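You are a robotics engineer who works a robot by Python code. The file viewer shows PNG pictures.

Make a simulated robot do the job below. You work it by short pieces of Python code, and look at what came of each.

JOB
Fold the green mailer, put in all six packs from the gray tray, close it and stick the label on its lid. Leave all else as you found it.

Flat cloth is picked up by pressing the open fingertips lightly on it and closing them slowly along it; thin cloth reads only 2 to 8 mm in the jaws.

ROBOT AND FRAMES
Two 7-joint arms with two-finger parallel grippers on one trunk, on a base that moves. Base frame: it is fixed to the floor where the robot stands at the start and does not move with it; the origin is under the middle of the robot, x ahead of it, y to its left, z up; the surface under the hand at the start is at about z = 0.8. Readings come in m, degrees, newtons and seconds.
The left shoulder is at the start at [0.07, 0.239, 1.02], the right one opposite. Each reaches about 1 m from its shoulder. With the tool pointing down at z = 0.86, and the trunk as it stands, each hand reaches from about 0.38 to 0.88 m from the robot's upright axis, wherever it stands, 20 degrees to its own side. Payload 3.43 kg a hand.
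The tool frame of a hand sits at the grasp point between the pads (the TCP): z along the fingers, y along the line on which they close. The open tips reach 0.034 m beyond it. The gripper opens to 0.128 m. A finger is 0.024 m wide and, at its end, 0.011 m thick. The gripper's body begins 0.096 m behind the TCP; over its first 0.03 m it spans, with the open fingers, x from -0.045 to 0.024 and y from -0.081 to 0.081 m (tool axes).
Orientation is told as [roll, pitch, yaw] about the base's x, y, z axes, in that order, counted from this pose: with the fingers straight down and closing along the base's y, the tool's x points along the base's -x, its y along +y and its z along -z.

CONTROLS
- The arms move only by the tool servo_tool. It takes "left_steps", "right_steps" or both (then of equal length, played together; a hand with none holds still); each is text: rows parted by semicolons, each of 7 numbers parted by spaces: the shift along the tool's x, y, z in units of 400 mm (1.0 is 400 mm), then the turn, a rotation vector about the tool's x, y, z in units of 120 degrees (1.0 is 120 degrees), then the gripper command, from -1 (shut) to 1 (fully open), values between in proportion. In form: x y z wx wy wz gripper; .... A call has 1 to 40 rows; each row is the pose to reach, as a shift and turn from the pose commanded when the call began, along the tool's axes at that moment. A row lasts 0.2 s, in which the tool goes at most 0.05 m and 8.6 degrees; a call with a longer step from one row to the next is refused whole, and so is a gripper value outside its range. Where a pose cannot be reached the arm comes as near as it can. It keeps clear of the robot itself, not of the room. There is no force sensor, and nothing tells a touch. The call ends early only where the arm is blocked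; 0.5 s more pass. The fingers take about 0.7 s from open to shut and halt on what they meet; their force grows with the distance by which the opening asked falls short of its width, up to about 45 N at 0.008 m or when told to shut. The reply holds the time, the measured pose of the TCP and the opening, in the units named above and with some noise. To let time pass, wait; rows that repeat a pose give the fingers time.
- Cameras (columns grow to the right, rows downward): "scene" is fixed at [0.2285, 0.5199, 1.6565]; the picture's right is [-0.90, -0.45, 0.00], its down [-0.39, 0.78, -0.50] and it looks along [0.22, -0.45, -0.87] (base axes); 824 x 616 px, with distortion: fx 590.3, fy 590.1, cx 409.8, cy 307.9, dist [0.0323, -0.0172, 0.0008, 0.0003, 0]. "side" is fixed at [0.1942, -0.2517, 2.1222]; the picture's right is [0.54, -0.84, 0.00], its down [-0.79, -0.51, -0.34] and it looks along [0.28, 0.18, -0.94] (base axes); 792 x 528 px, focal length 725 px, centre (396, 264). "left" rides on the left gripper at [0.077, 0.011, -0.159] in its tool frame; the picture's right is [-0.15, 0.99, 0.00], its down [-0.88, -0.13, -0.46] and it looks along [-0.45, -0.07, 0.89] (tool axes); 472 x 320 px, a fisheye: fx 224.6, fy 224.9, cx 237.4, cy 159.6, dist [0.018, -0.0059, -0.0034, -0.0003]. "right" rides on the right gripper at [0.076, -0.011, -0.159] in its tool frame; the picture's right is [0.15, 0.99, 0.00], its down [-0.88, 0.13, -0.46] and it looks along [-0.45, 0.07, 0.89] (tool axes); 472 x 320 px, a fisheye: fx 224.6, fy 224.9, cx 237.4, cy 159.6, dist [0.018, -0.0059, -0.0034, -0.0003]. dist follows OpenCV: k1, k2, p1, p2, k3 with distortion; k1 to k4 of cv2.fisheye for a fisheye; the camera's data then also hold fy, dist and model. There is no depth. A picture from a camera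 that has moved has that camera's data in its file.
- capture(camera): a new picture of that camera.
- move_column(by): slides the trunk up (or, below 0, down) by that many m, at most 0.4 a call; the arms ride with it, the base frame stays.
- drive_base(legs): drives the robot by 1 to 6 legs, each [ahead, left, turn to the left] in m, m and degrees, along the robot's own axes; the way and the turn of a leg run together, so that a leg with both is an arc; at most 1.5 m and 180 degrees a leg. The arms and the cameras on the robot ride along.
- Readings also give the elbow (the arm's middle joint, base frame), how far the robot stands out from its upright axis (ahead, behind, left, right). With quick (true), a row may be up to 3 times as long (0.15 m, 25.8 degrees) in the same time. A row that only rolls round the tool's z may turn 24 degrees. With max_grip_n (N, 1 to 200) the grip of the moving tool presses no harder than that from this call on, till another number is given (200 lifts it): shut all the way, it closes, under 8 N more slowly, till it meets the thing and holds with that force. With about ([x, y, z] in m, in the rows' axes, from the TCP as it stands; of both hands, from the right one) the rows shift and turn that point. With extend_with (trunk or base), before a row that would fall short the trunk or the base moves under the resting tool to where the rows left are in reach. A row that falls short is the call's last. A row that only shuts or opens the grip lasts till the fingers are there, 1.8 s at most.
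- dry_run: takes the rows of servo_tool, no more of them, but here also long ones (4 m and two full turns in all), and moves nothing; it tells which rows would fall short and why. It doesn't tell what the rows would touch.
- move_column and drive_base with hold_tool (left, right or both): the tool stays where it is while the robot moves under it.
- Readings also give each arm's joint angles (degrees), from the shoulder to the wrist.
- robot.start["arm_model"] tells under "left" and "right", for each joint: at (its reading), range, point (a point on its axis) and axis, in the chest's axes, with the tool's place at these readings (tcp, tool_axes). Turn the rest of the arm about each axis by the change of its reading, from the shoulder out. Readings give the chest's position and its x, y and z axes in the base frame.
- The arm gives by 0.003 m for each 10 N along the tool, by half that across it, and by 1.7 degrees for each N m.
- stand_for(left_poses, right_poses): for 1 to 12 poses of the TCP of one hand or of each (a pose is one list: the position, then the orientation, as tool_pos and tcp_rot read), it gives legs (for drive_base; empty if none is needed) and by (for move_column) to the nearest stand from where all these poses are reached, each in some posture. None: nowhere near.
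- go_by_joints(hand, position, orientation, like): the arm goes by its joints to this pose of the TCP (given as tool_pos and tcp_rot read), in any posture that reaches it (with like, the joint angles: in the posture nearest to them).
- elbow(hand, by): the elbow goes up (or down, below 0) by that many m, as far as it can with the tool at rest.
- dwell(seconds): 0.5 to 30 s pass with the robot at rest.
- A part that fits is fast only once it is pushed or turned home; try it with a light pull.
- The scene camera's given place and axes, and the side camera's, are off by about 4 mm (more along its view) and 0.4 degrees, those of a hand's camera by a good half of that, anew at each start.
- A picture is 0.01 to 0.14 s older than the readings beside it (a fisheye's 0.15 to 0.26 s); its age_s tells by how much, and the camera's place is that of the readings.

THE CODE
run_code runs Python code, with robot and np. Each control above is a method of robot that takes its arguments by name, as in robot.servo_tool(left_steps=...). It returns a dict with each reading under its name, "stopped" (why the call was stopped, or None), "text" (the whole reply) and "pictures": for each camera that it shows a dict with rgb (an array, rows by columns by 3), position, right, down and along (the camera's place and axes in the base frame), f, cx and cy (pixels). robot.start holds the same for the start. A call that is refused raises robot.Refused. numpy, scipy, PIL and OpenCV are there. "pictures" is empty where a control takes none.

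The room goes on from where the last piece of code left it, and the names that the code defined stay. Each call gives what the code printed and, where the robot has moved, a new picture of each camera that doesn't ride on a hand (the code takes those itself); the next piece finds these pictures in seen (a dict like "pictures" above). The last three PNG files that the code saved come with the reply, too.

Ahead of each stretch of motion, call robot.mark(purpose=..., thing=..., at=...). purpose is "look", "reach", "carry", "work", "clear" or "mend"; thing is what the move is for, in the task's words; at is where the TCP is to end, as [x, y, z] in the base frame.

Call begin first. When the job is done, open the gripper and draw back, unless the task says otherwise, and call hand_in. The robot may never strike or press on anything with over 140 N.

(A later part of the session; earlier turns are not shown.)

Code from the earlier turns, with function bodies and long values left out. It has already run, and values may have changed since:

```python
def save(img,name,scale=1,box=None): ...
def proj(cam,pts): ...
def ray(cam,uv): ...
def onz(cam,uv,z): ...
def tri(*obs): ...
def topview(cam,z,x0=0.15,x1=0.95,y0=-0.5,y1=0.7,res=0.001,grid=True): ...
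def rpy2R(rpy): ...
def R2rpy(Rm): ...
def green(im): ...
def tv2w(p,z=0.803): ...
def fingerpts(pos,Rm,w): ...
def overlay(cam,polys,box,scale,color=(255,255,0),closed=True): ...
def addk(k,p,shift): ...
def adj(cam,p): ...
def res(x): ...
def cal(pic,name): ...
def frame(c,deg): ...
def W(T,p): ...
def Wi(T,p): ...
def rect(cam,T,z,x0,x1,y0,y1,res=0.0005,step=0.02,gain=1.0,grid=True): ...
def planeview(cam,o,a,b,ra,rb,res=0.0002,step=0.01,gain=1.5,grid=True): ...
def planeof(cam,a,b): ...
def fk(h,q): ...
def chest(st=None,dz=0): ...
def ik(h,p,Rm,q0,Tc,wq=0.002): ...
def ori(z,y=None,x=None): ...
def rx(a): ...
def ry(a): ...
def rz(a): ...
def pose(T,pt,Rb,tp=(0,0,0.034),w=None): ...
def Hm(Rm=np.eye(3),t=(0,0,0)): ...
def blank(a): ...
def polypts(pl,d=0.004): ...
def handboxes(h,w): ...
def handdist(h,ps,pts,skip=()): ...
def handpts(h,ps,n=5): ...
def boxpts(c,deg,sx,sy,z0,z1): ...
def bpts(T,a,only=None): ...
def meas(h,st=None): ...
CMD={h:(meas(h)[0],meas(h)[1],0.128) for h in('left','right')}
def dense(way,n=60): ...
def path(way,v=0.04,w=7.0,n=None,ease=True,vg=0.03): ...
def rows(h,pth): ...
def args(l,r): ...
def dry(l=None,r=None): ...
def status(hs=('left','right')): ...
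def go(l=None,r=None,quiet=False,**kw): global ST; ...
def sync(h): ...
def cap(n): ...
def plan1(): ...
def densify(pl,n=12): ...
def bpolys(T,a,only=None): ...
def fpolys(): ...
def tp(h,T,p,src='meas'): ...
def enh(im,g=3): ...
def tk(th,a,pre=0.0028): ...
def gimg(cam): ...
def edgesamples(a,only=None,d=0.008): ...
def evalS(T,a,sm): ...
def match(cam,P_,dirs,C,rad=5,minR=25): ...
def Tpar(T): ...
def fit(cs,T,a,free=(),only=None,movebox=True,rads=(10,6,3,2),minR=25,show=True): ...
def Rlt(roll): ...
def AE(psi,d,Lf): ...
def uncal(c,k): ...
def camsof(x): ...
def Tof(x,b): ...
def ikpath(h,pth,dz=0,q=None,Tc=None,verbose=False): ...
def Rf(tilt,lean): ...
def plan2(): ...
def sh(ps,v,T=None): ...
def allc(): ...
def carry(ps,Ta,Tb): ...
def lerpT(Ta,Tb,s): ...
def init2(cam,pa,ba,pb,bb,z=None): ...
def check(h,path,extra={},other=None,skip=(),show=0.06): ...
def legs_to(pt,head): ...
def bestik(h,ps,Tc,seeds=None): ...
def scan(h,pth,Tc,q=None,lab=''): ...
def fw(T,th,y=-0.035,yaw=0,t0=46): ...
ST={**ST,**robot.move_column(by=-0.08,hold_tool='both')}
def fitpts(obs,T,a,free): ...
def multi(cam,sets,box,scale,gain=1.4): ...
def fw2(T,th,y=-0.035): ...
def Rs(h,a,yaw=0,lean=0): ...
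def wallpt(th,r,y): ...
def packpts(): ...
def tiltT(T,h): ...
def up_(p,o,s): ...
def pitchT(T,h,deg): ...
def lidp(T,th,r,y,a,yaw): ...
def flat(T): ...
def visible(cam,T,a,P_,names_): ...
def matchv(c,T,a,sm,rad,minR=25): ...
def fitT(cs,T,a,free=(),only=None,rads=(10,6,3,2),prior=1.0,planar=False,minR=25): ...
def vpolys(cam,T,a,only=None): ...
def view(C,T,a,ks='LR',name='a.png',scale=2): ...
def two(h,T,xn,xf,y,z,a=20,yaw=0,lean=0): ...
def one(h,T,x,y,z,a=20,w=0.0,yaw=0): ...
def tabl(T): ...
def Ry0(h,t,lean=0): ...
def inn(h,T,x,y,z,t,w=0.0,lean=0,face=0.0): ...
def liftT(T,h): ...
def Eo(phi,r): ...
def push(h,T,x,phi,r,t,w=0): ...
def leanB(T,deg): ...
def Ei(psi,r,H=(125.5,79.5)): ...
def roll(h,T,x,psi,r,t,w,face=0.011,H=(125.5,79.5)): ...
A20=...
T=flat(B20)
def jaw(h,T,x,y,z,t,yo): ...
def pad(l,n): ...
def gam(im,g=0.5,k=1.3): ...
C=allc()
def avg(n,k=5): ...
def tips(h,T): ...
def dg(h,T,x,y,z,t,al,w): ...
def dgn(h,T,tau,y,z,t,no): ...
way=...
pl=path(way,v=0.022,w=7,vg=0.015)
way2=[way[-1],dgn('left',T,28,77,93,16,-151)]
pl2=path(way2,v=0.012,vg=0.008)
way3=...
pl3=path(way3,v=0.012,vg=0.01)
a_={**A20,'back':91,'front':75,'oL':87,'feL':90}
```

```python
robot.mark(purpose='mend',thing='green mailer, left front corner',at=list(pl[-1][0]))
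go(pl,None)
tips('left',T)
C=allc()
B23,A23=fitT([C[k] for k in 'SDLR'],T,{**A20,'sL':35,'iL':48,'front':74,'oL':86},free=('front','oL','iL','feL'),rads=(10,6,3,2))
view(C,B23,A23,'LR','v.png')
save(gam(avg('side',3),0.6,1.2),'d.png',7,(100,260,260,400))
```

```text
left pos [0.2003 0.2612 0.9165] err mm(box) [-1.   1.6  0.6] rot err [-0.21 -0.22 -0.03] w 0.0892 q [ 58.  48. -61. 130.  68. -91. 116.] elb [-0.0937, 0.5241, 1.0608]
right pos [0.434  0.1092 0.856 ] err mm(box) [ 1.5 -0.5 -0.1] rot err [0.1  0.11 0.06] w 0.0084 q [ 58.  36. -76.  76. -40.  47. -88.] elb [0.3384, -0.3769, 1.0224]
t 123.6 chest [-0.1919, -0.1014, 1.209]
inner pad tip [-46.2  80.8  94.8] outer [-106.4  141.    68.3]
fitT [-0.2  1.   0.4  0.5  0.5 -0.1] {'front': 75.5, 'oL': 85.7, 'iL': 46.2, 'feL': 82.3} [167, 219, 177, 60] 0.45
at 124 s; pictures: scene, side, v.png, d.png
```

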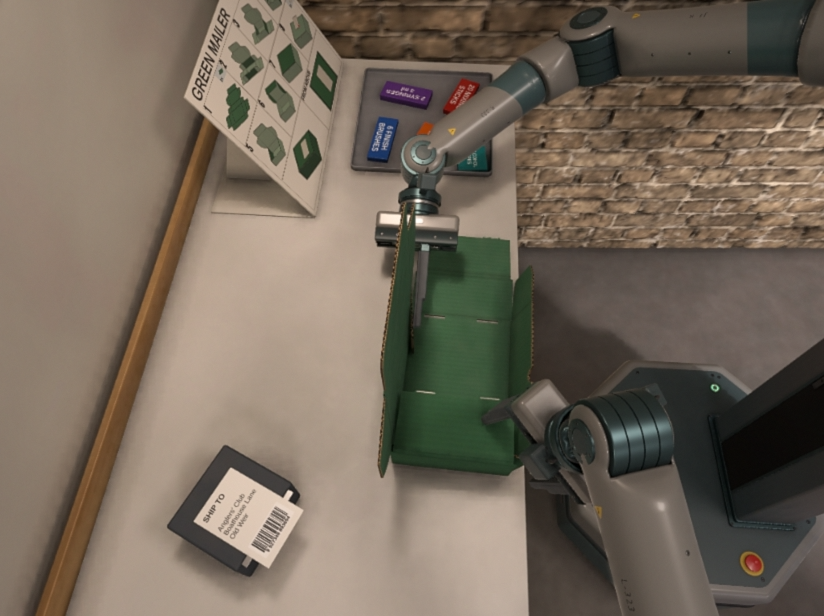

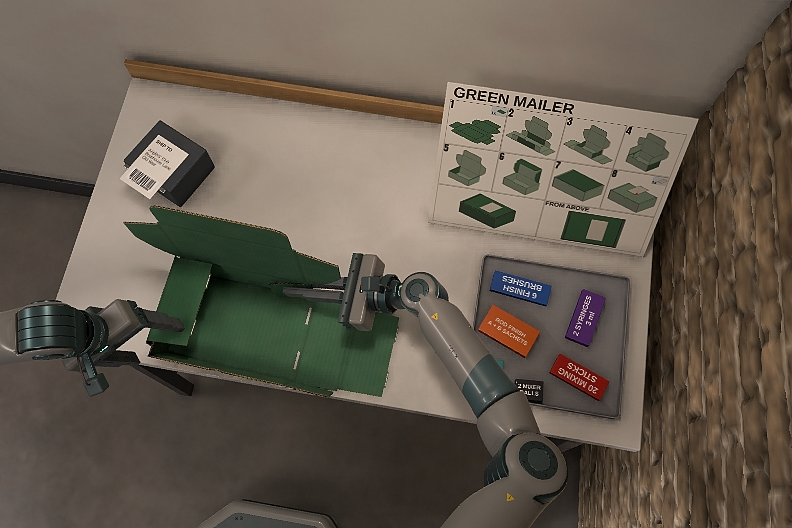

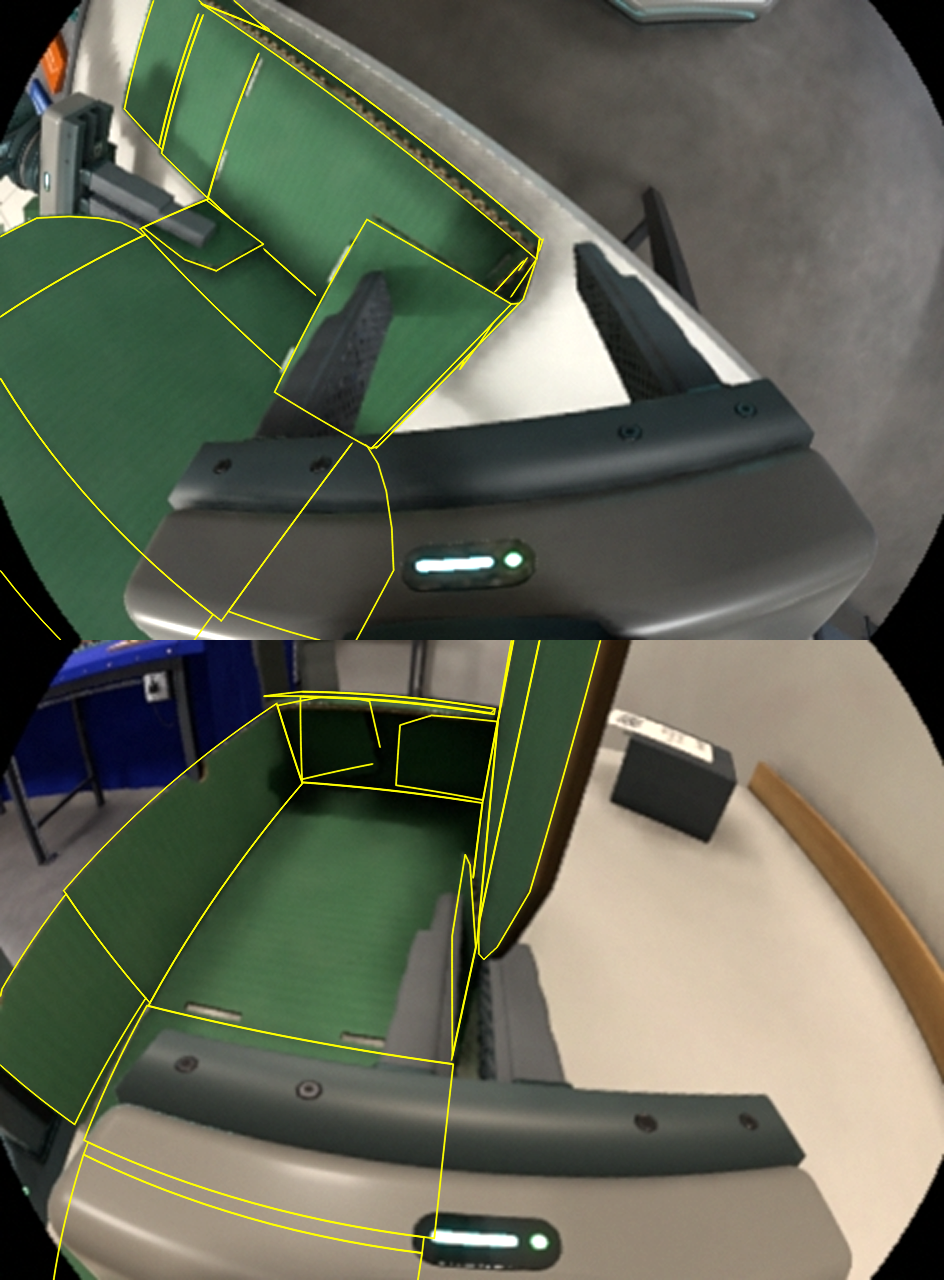

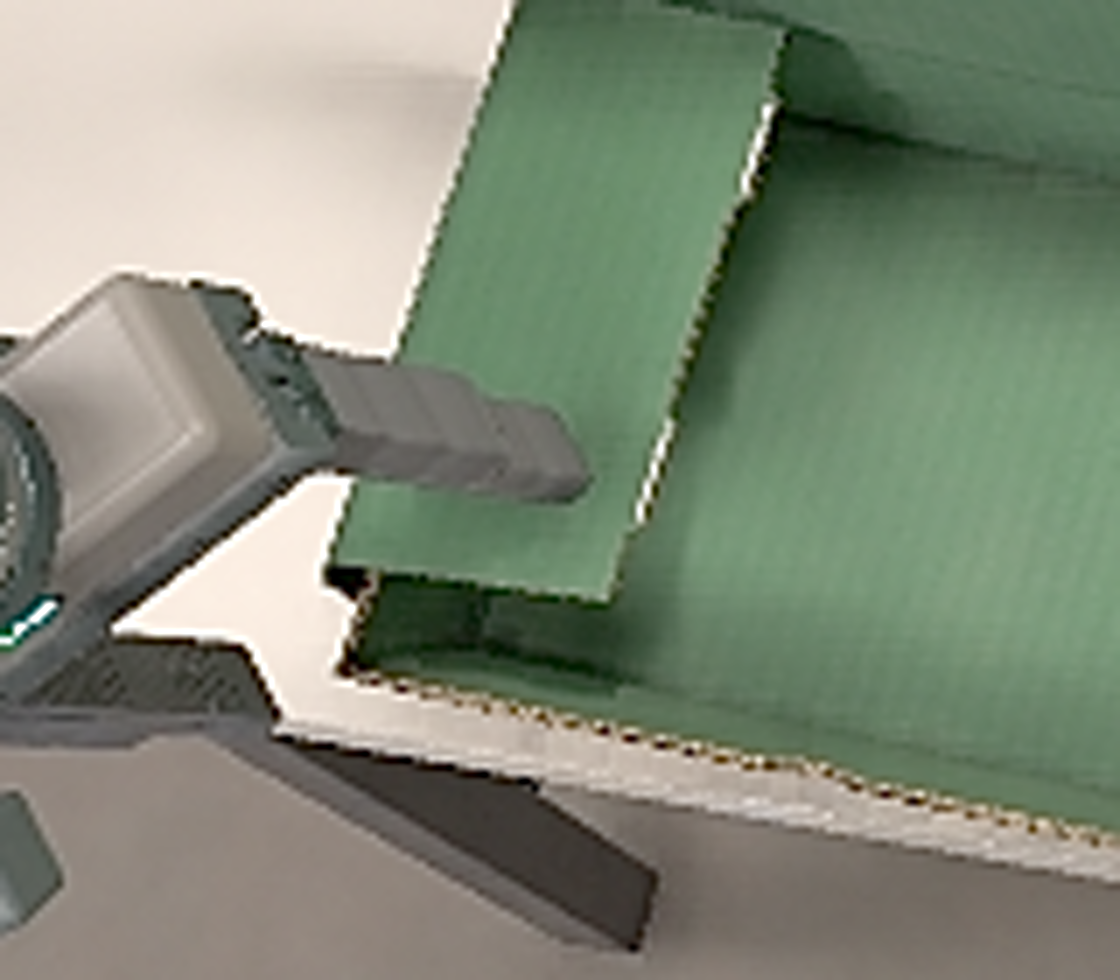

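```python
way=[CMD['left'],dgn('left',T,22,78,94,17,-162),dgn('left',T,28,77,93,16,-151),dgn('left',T,29,76,85,12,-151),dgn('left',T,29,75.5,75,8,-151)]
pl=path(way,v=0.009,vg=0.008)
print(len(pl))
robot.mark(purpose='work',thing='green mailer, left inner wall',at=list(pl[-1][0]))
go(pl,None)
tips('left',T)
C=allc()
B24,A24=fitT([C[k] for k in 'SDLR'],T,{**A23,'sL':48,'iL':60,'front':87,'oL':87,'feL':88},free=('front','oL','iL'),rads=(10,6,3,2))
view(C,B24,A24,'LR','v.png')
save(gam(avg('side',3),0.6,1.2),'d.png',7,(100,260,260,400))
```

```text
6
left pos [0.2213 0.2564 0.9165] err mm(box) [-1.8  1.3 10.5] rot err [-1.12 -0.6  -0.32] w 0.0747 q [ 62.  41. -64. 122.  72. -98. 116.] elb [-0.0445, 0.5062, 1.0579]
right pos [0.4358 0.1084 0.8551] err mm(box) [ 3.  -1.9 -1. ] rot err [-0.28 -0.36 -0.86] w 0.0084 q [ 58.  36. -77.  77. -41.  46. -87.] elb [0.337, -0.3781, 1.0238]
t 125.3 chest [-0.1935, -0.102, 1.2097]
inner pad tip [-35.9  75.9  86.4] outer [-87.8 128.3  74.5]
fitT [ 6.6  2.9  4.9  1.1 -0.8 -1.8] {'front': 76.8, 'oL': 93.1, 'iL': 28.0} [184, 210, 147, 81] 0.56
at 126 s; pictures: scene, side, v.png, d.png
```

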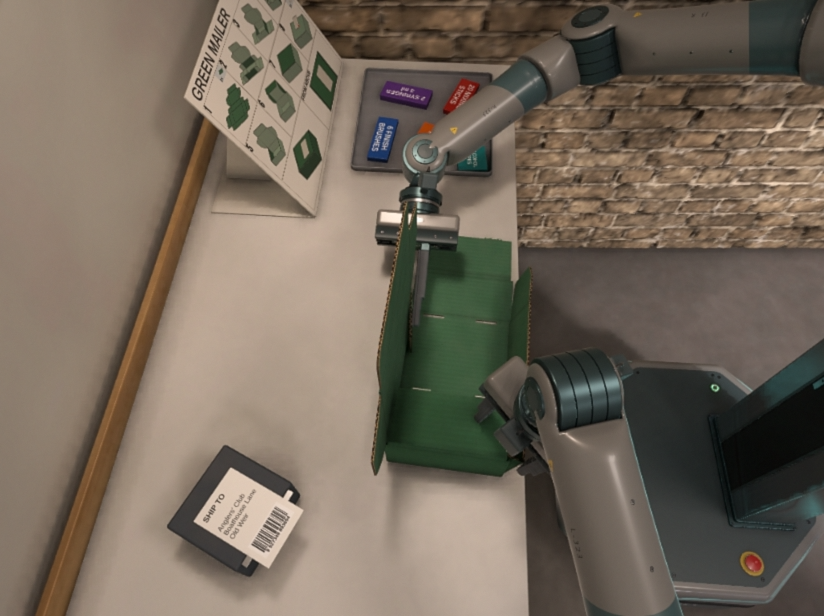

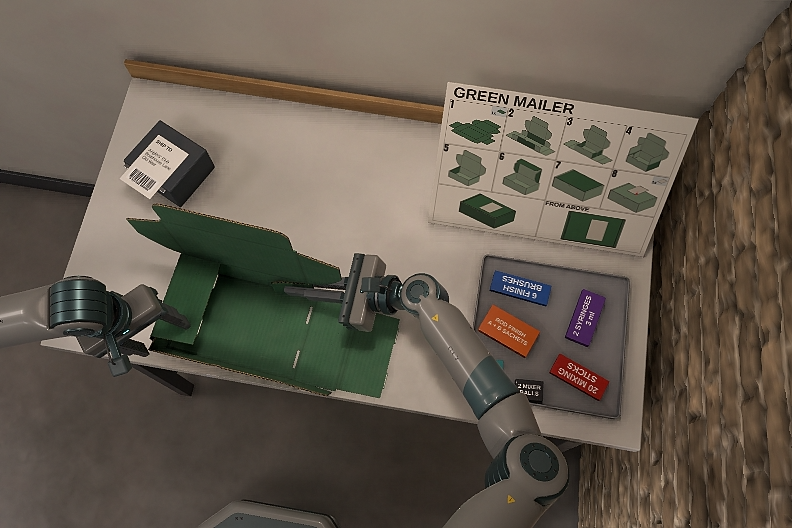

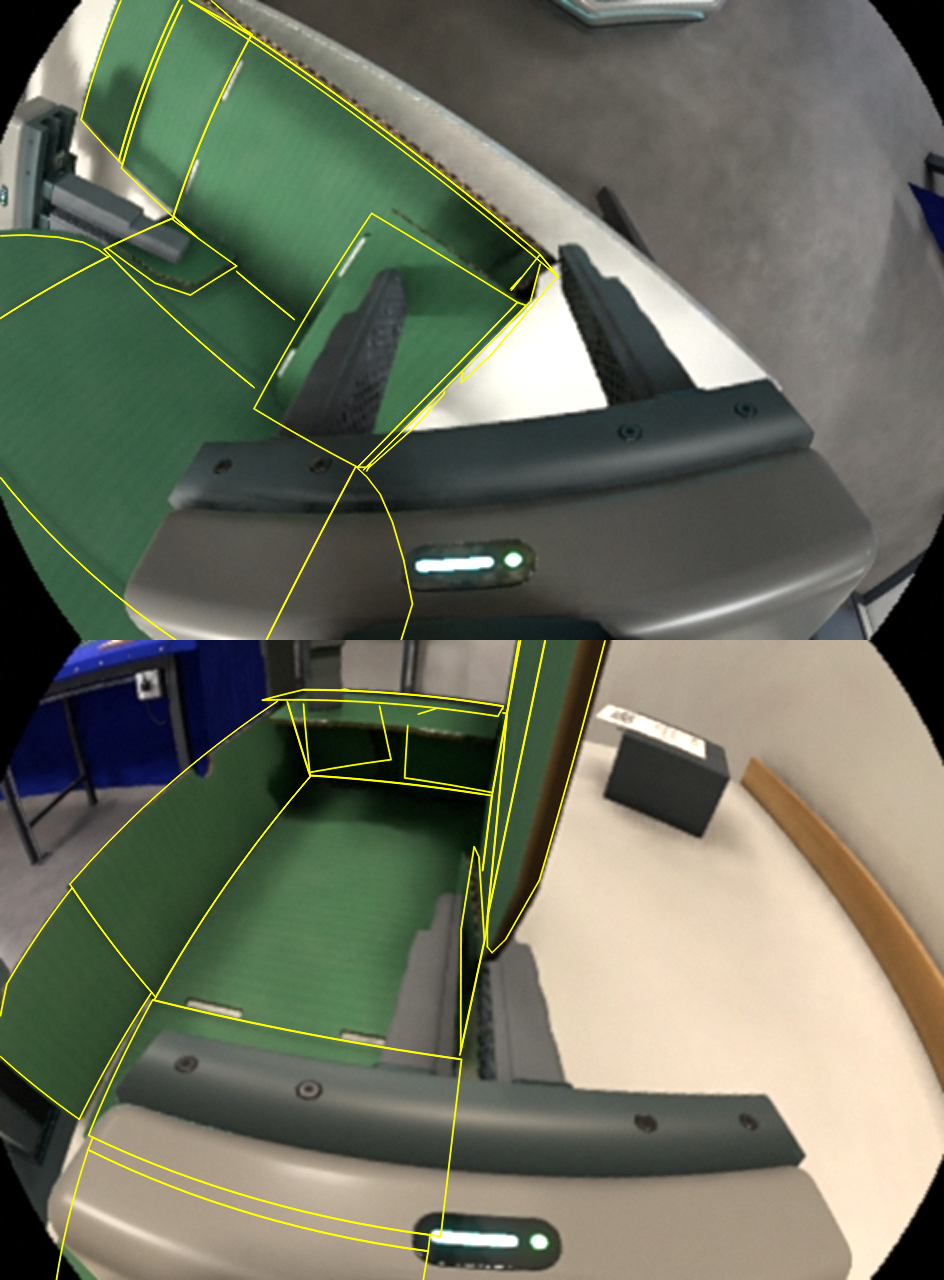

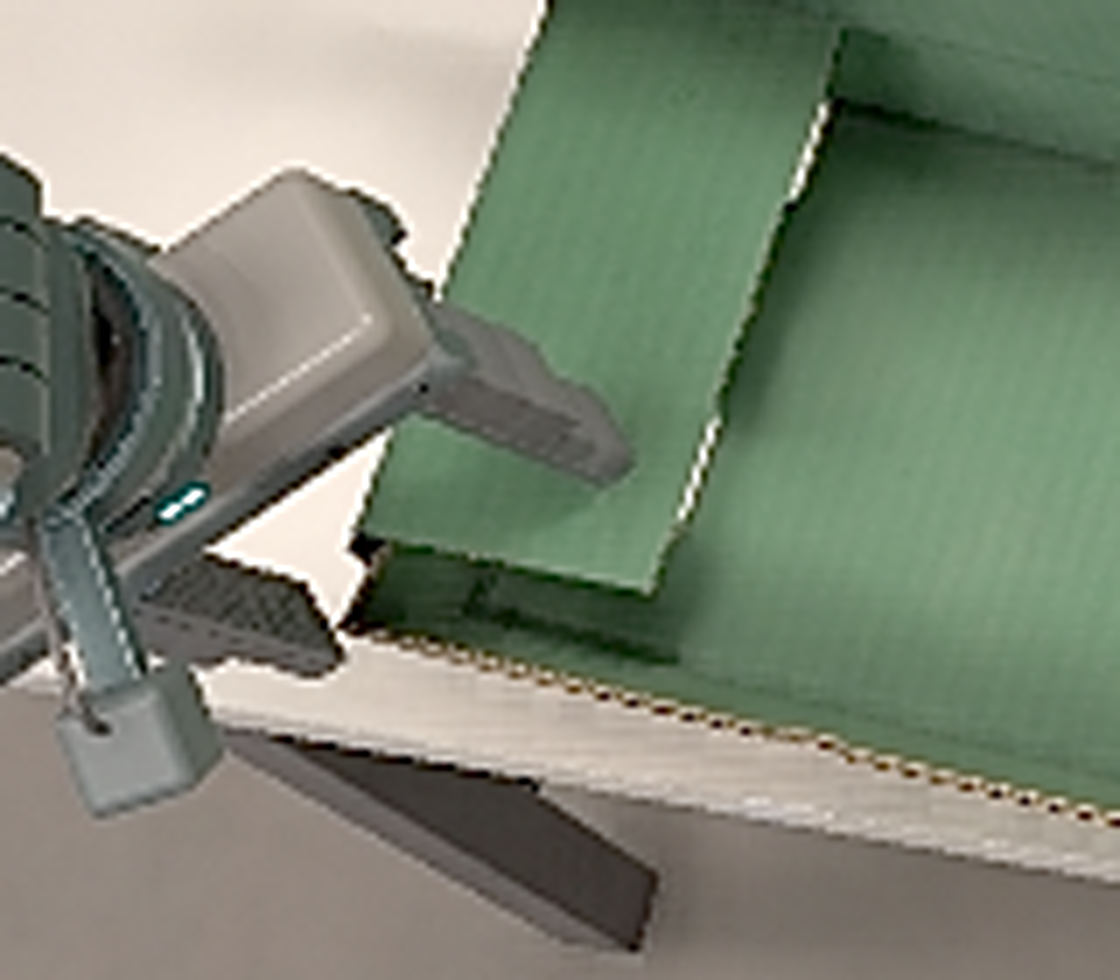

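```python
def dq(h,T,x,y,z,zo,xo=-85.5,yo=127.5):
    "inner pad tip at x,y,z; outer pad tip at xo,yo,zo"
    d=np.hypot(x-xo,yo-y);return dg(h,T,x,y,z,np.degrees(np.arctan2(z-zo,d)),np.degrees(np.arctan2(x-xo,yo-y)),np.hypot(d,z-zo))
way=[CMD['left'],dq('left',T,-36,76.5,90,73,-87,128),dq('left',T,-40,78,97,70,-87,128),dq('left',T,-46,79,97,68)]
pl=path(way,v=0.009,vg=0.008,w=5)
print(len(pl),robot.dry_run(**args(pl,None))['text'])
robot.mark(purpose='mend',thing='green mailer, front wall',at=list(pl[-1][0]))
go(pl,None)
tips('left',T)
C=allc()
B25,A25=fitT([C[k] for k in 'SDLR'],T,{**A23,'sL':35,'iL':44,'front':85,'oL':87,'feL':88},free=('front','oL','iL'),rads=(10,6,3,2))
view(C,B25,A25,'LR','v.png')
save(gam(avg('side',3),0.6,1.2),'d.png',7,(100,260,260,400))
```

```text
6 every row is in reach
left pos [0.208  0.2628 0.9169] err mm(box) [-0.9  2.5  1.1] rot err [-0.29  0.14  0.21] w 0.0686 q [ 54.  51. -58. 130.  67. -81. 108.] elb [-0.1247, 0.5321, 1.0514]
right pos [0.4345 0.1105 0.8544] err mm(box) [ 2.4  0.6 -1.7] rot err [-0.1  -0.   -0.32] w 0.0083 q [ 58.  36. -76.  77. -41.  47. -87.] elb [0.3404, -0.3744, 1.0199]
t 128.2 chest [-0.1915, -0.1003, 1.2082]
inner pad tip [-46.9  81.6  98.1] outer [-86.4 129.6  69.1]
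fitT [ 1.5  0.8 -1.1 -0.4  0.2 -0.7] {'front': 79.4, 'oL': 83.4, 'iL': 47.2} [162, 230, 200, 65] 0.49
at 128 s; pictures: scene, side, v.png, d.png
```

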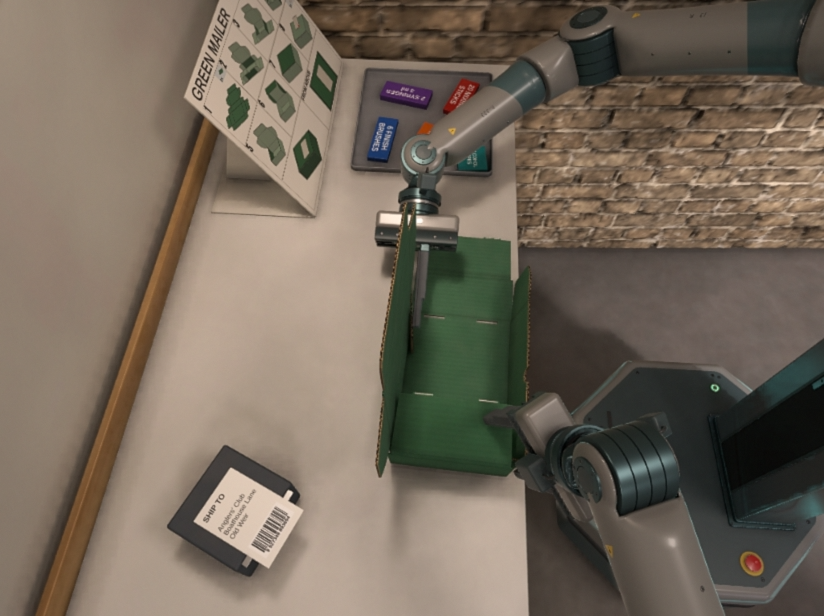

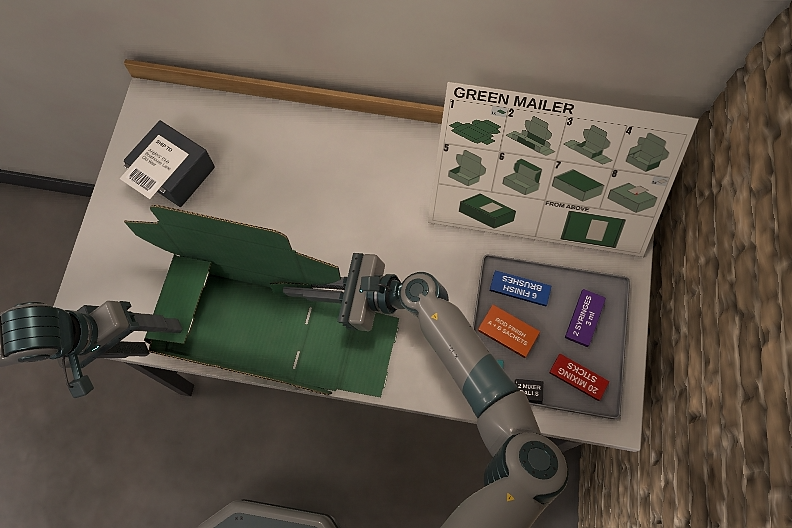

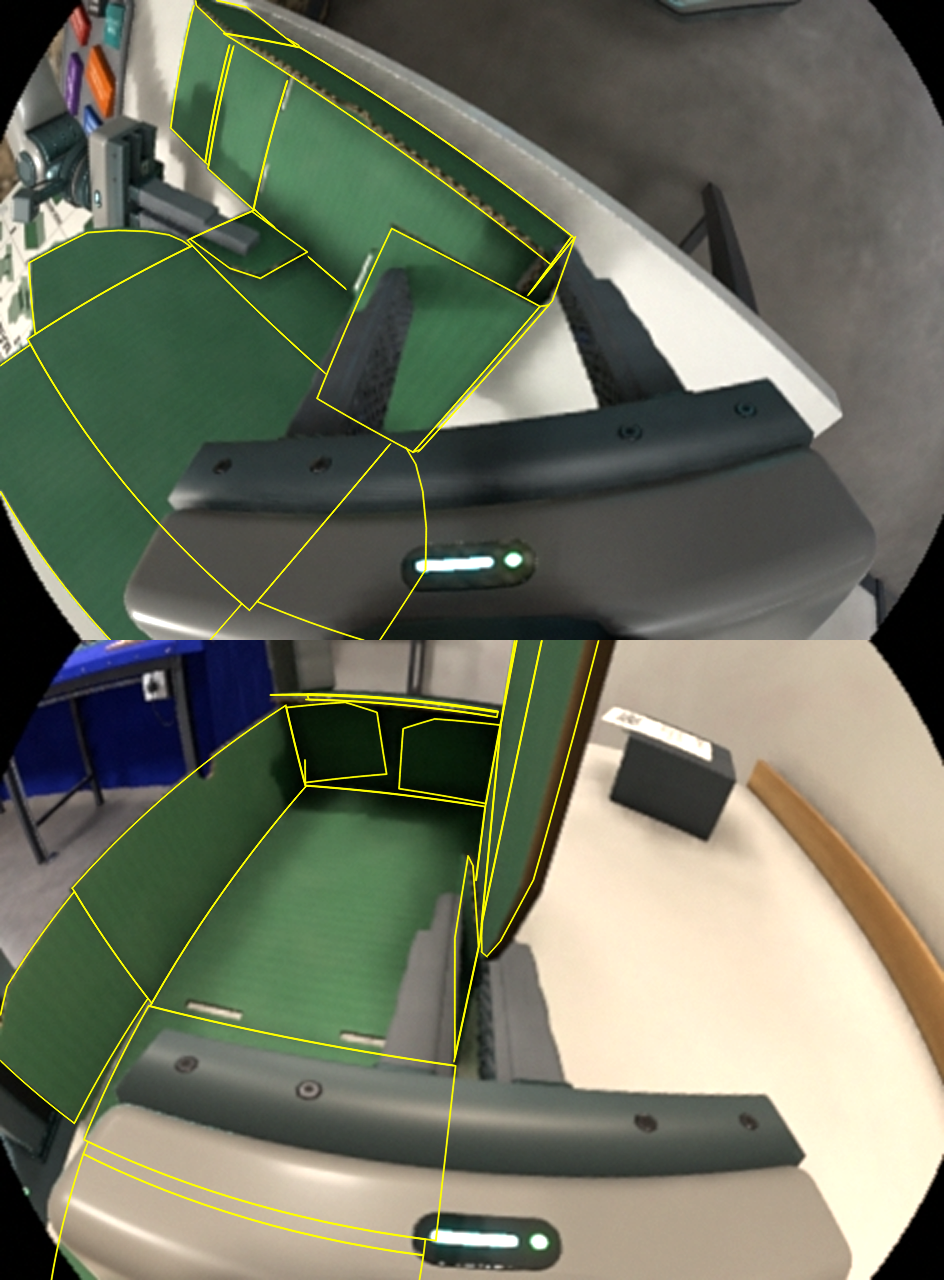

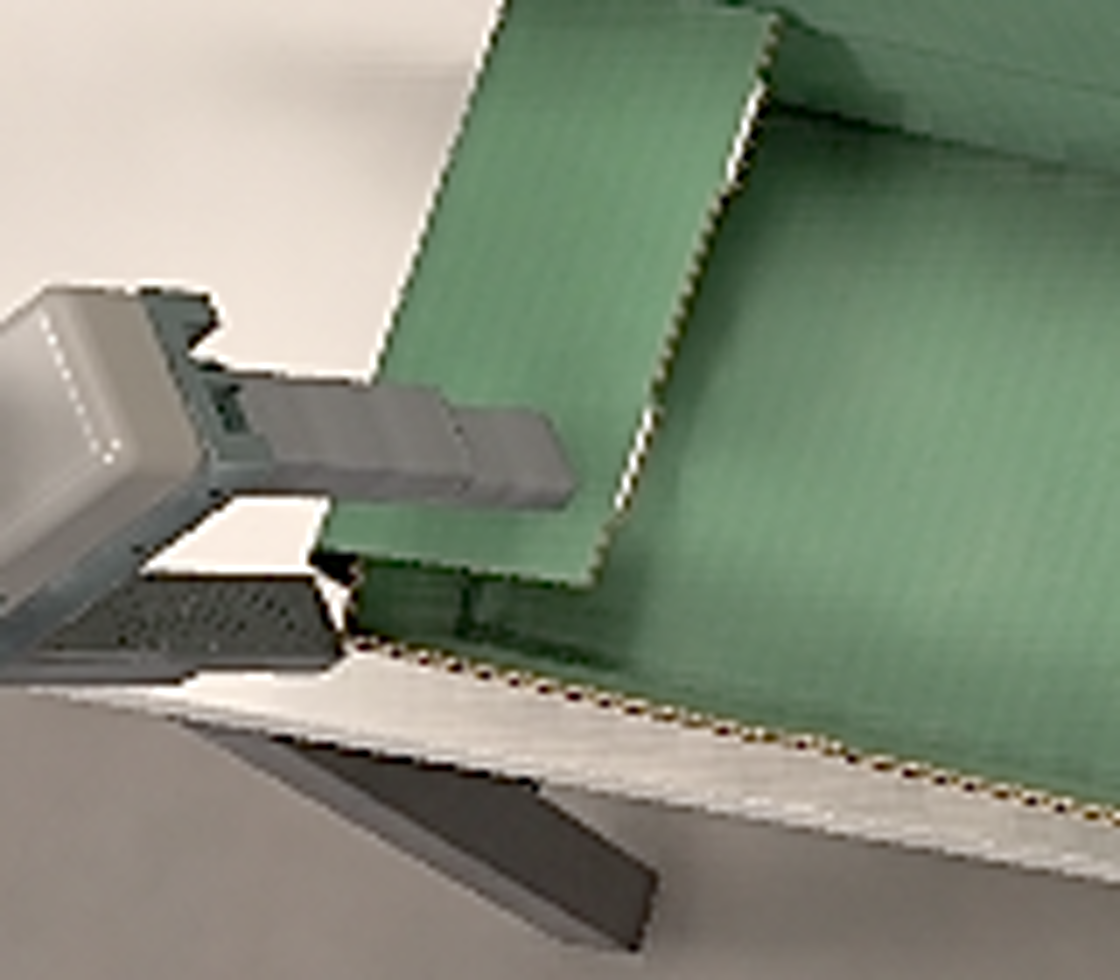

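```python
wa=[CMD['left'],dq('left',T,-45,73,96,68,-81,121.5)]
pa=path(wa,n=3)
wb=[wa[-1],dq('left',T,-45,72,87,66,-81,121.5),dq('left',T,-45,72,77,62,-81.5,122)]
pl=pa+path(wb,n=4)
robot.mark(purpose='work',thing='green mailer, left inner wall',at=list(pl[-1][0]))
go(pl,None)
tips('left',T)
C=allc()
z=tp('left',T,(0,-ST['left_grip_width']/2,.034))[2]
B26,A26=fitT([C[k] for k in 'SDLR'],T,{**A25,'sL':45,'iL':45+(88-z)*1.3,'front':85,'oL':88,'feL':88},free=('front','oL','iL'),rads=(10,6,3,2))
view(C,B26,A26,'LR','v.png')
save(gam(avg('side',3),0.6,1.2),'d.png',7,(100,260,260,400))
```

```text
left pos [0.2193 0.2553 0.9075] err mm(box) [0.2 2.3 2.5] rot err [-0.11  0.17 -0.26] w 0.0647 q [ 60.  44. -64. 124.  71. -92. 106.] elb [-0.0658, 0.5159, 1.0586]
right pos [0.4361 0.1086 0.8556] err mm(box) [ 3.3 -1.8 -0.5] rot err [-0.29 -0.19 -0.19] w 0.0083 q [ 58.  36. -76.  76. -41.  47. -88.] elb [0.3381, -0.3771, 1.0202]
t 130.1 chest [-0.1903, -0.1016, 1.2101]
inner pad tip [-44.7  73.8  79.6] outer [-81.6 124.7  64.3]
fitT [ 2.7 -0.6 -1.1  0.3 -0.2 -0.3] {'front': 83.2, 'oL': 89.8, 'iL': 47.5} [149, 204, 195, 55] 0.42
at 130 s; pictures: scene, side, v.png, d.png
```

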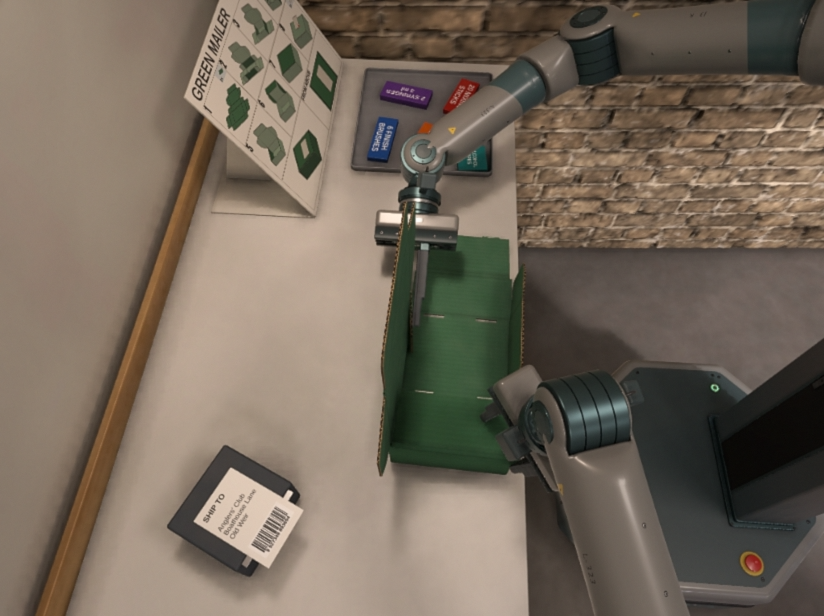

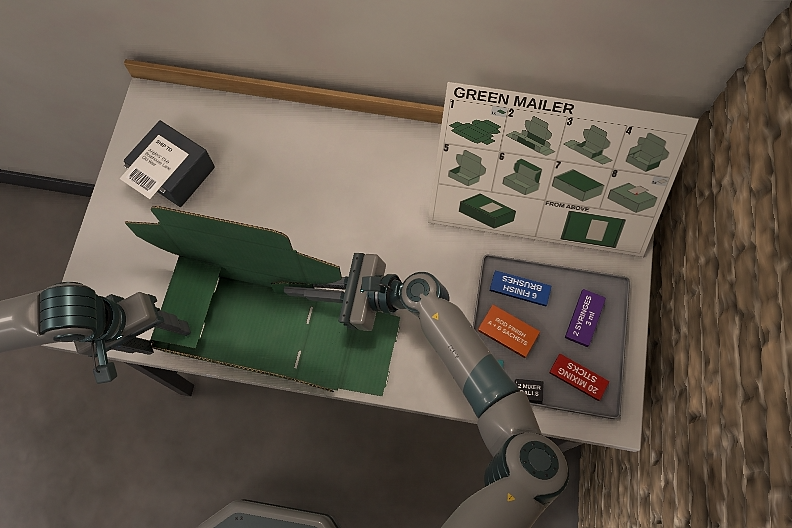

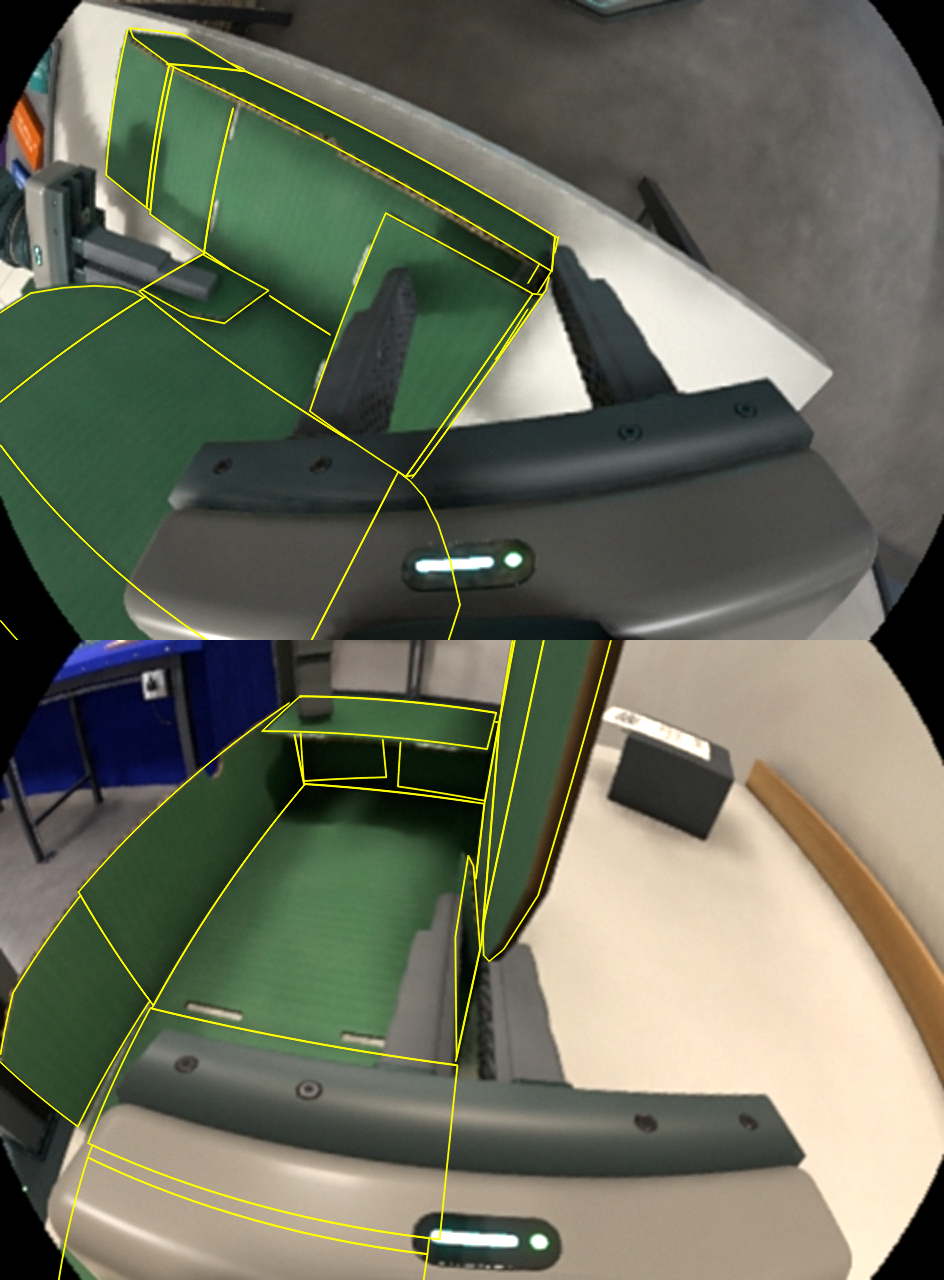

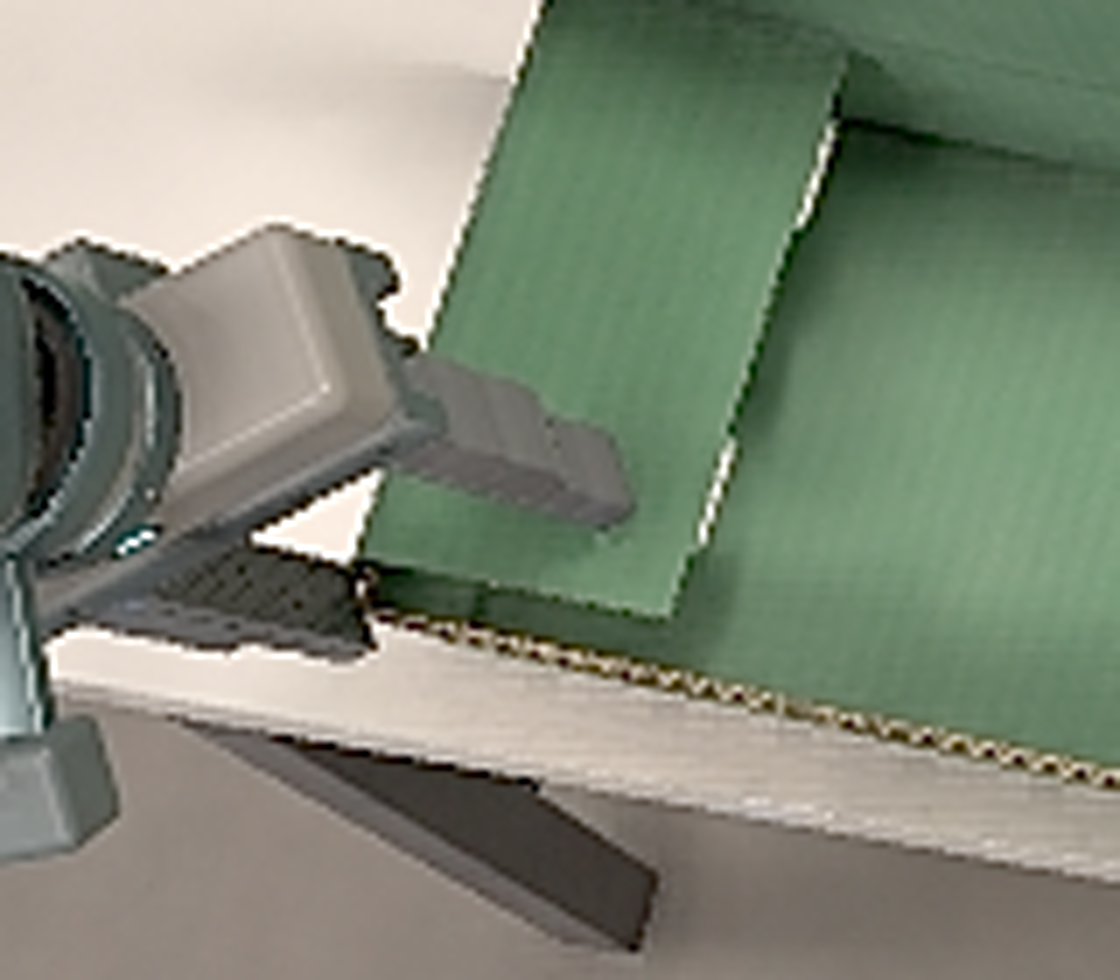

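```python
o=(-81.5,122.3)
wb=[CMD['left'],dq('left',T,-43,72.5,61,52,*o),dq('left',T,-42.7,79.2,47,44,*o),dq('left',T,-45,87.2,38.5,38,*o),dq('left',T,-51,95,34,34,*o)]
pl=path(wb,v=0.009,vg=0.007,w=4)
print(len(pl))
robot.mark(purpose='work',thing='green mailer, left inner wall',at=list(pl[-1][0]))
go(pl,None)
tips('left',T)
C=allc()
B27,A27=fitT([C[k] for k in 'SDLR'],T,{**A26,'sL':80,'iL':86,'front':86,'oL':89,'feL':90},free=('front','oL','iL'),rads=(10,6,3,2))
view(C,B27,A27,'LR','v.png')
save(gam(avg('right')),'r.png',8,(130,10,270,110))
save(gam(avg('side',3),0.6,1.2),'d.png',7,(100,260,260,400))
```

```text
7
left pos [0.2202 0.2589 0.8744] err mm(box) [0.6 0.2 3.9] rot err [-0.13 -0.15 -0.3 ] w 0.0413 q [  63.   38.  -70.  117.   72. -101.  119.] elb [-0.0196, 0.4901, 1.0553]
right pos [0.4359 0.1091 0.8556] err mm(box) [ 3.3 -1.2 -0.5] rot err [-0.29 -0.22 -0.38] w 0.0083 q [ 58.  36. -77.  77. -41.  46. -87.] elb [0.3415, -0.378, 1.0216]
t 131.9 chest [-0.1911, -0.1013, 1.2083]
inner pad tip [-50.2  94.9  38. ] outer [-80.9 122.6  37.8]
fitT [ 4.2  2.9  5.1  1.4 -0.7 -0.7] {'front': 87.4, 'oL': 92.6, 'iL': 89.9} [172, 154, 123, 95] 0.56
at 132 s; pictures: scene, side, v.png, r.png, d.png
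```

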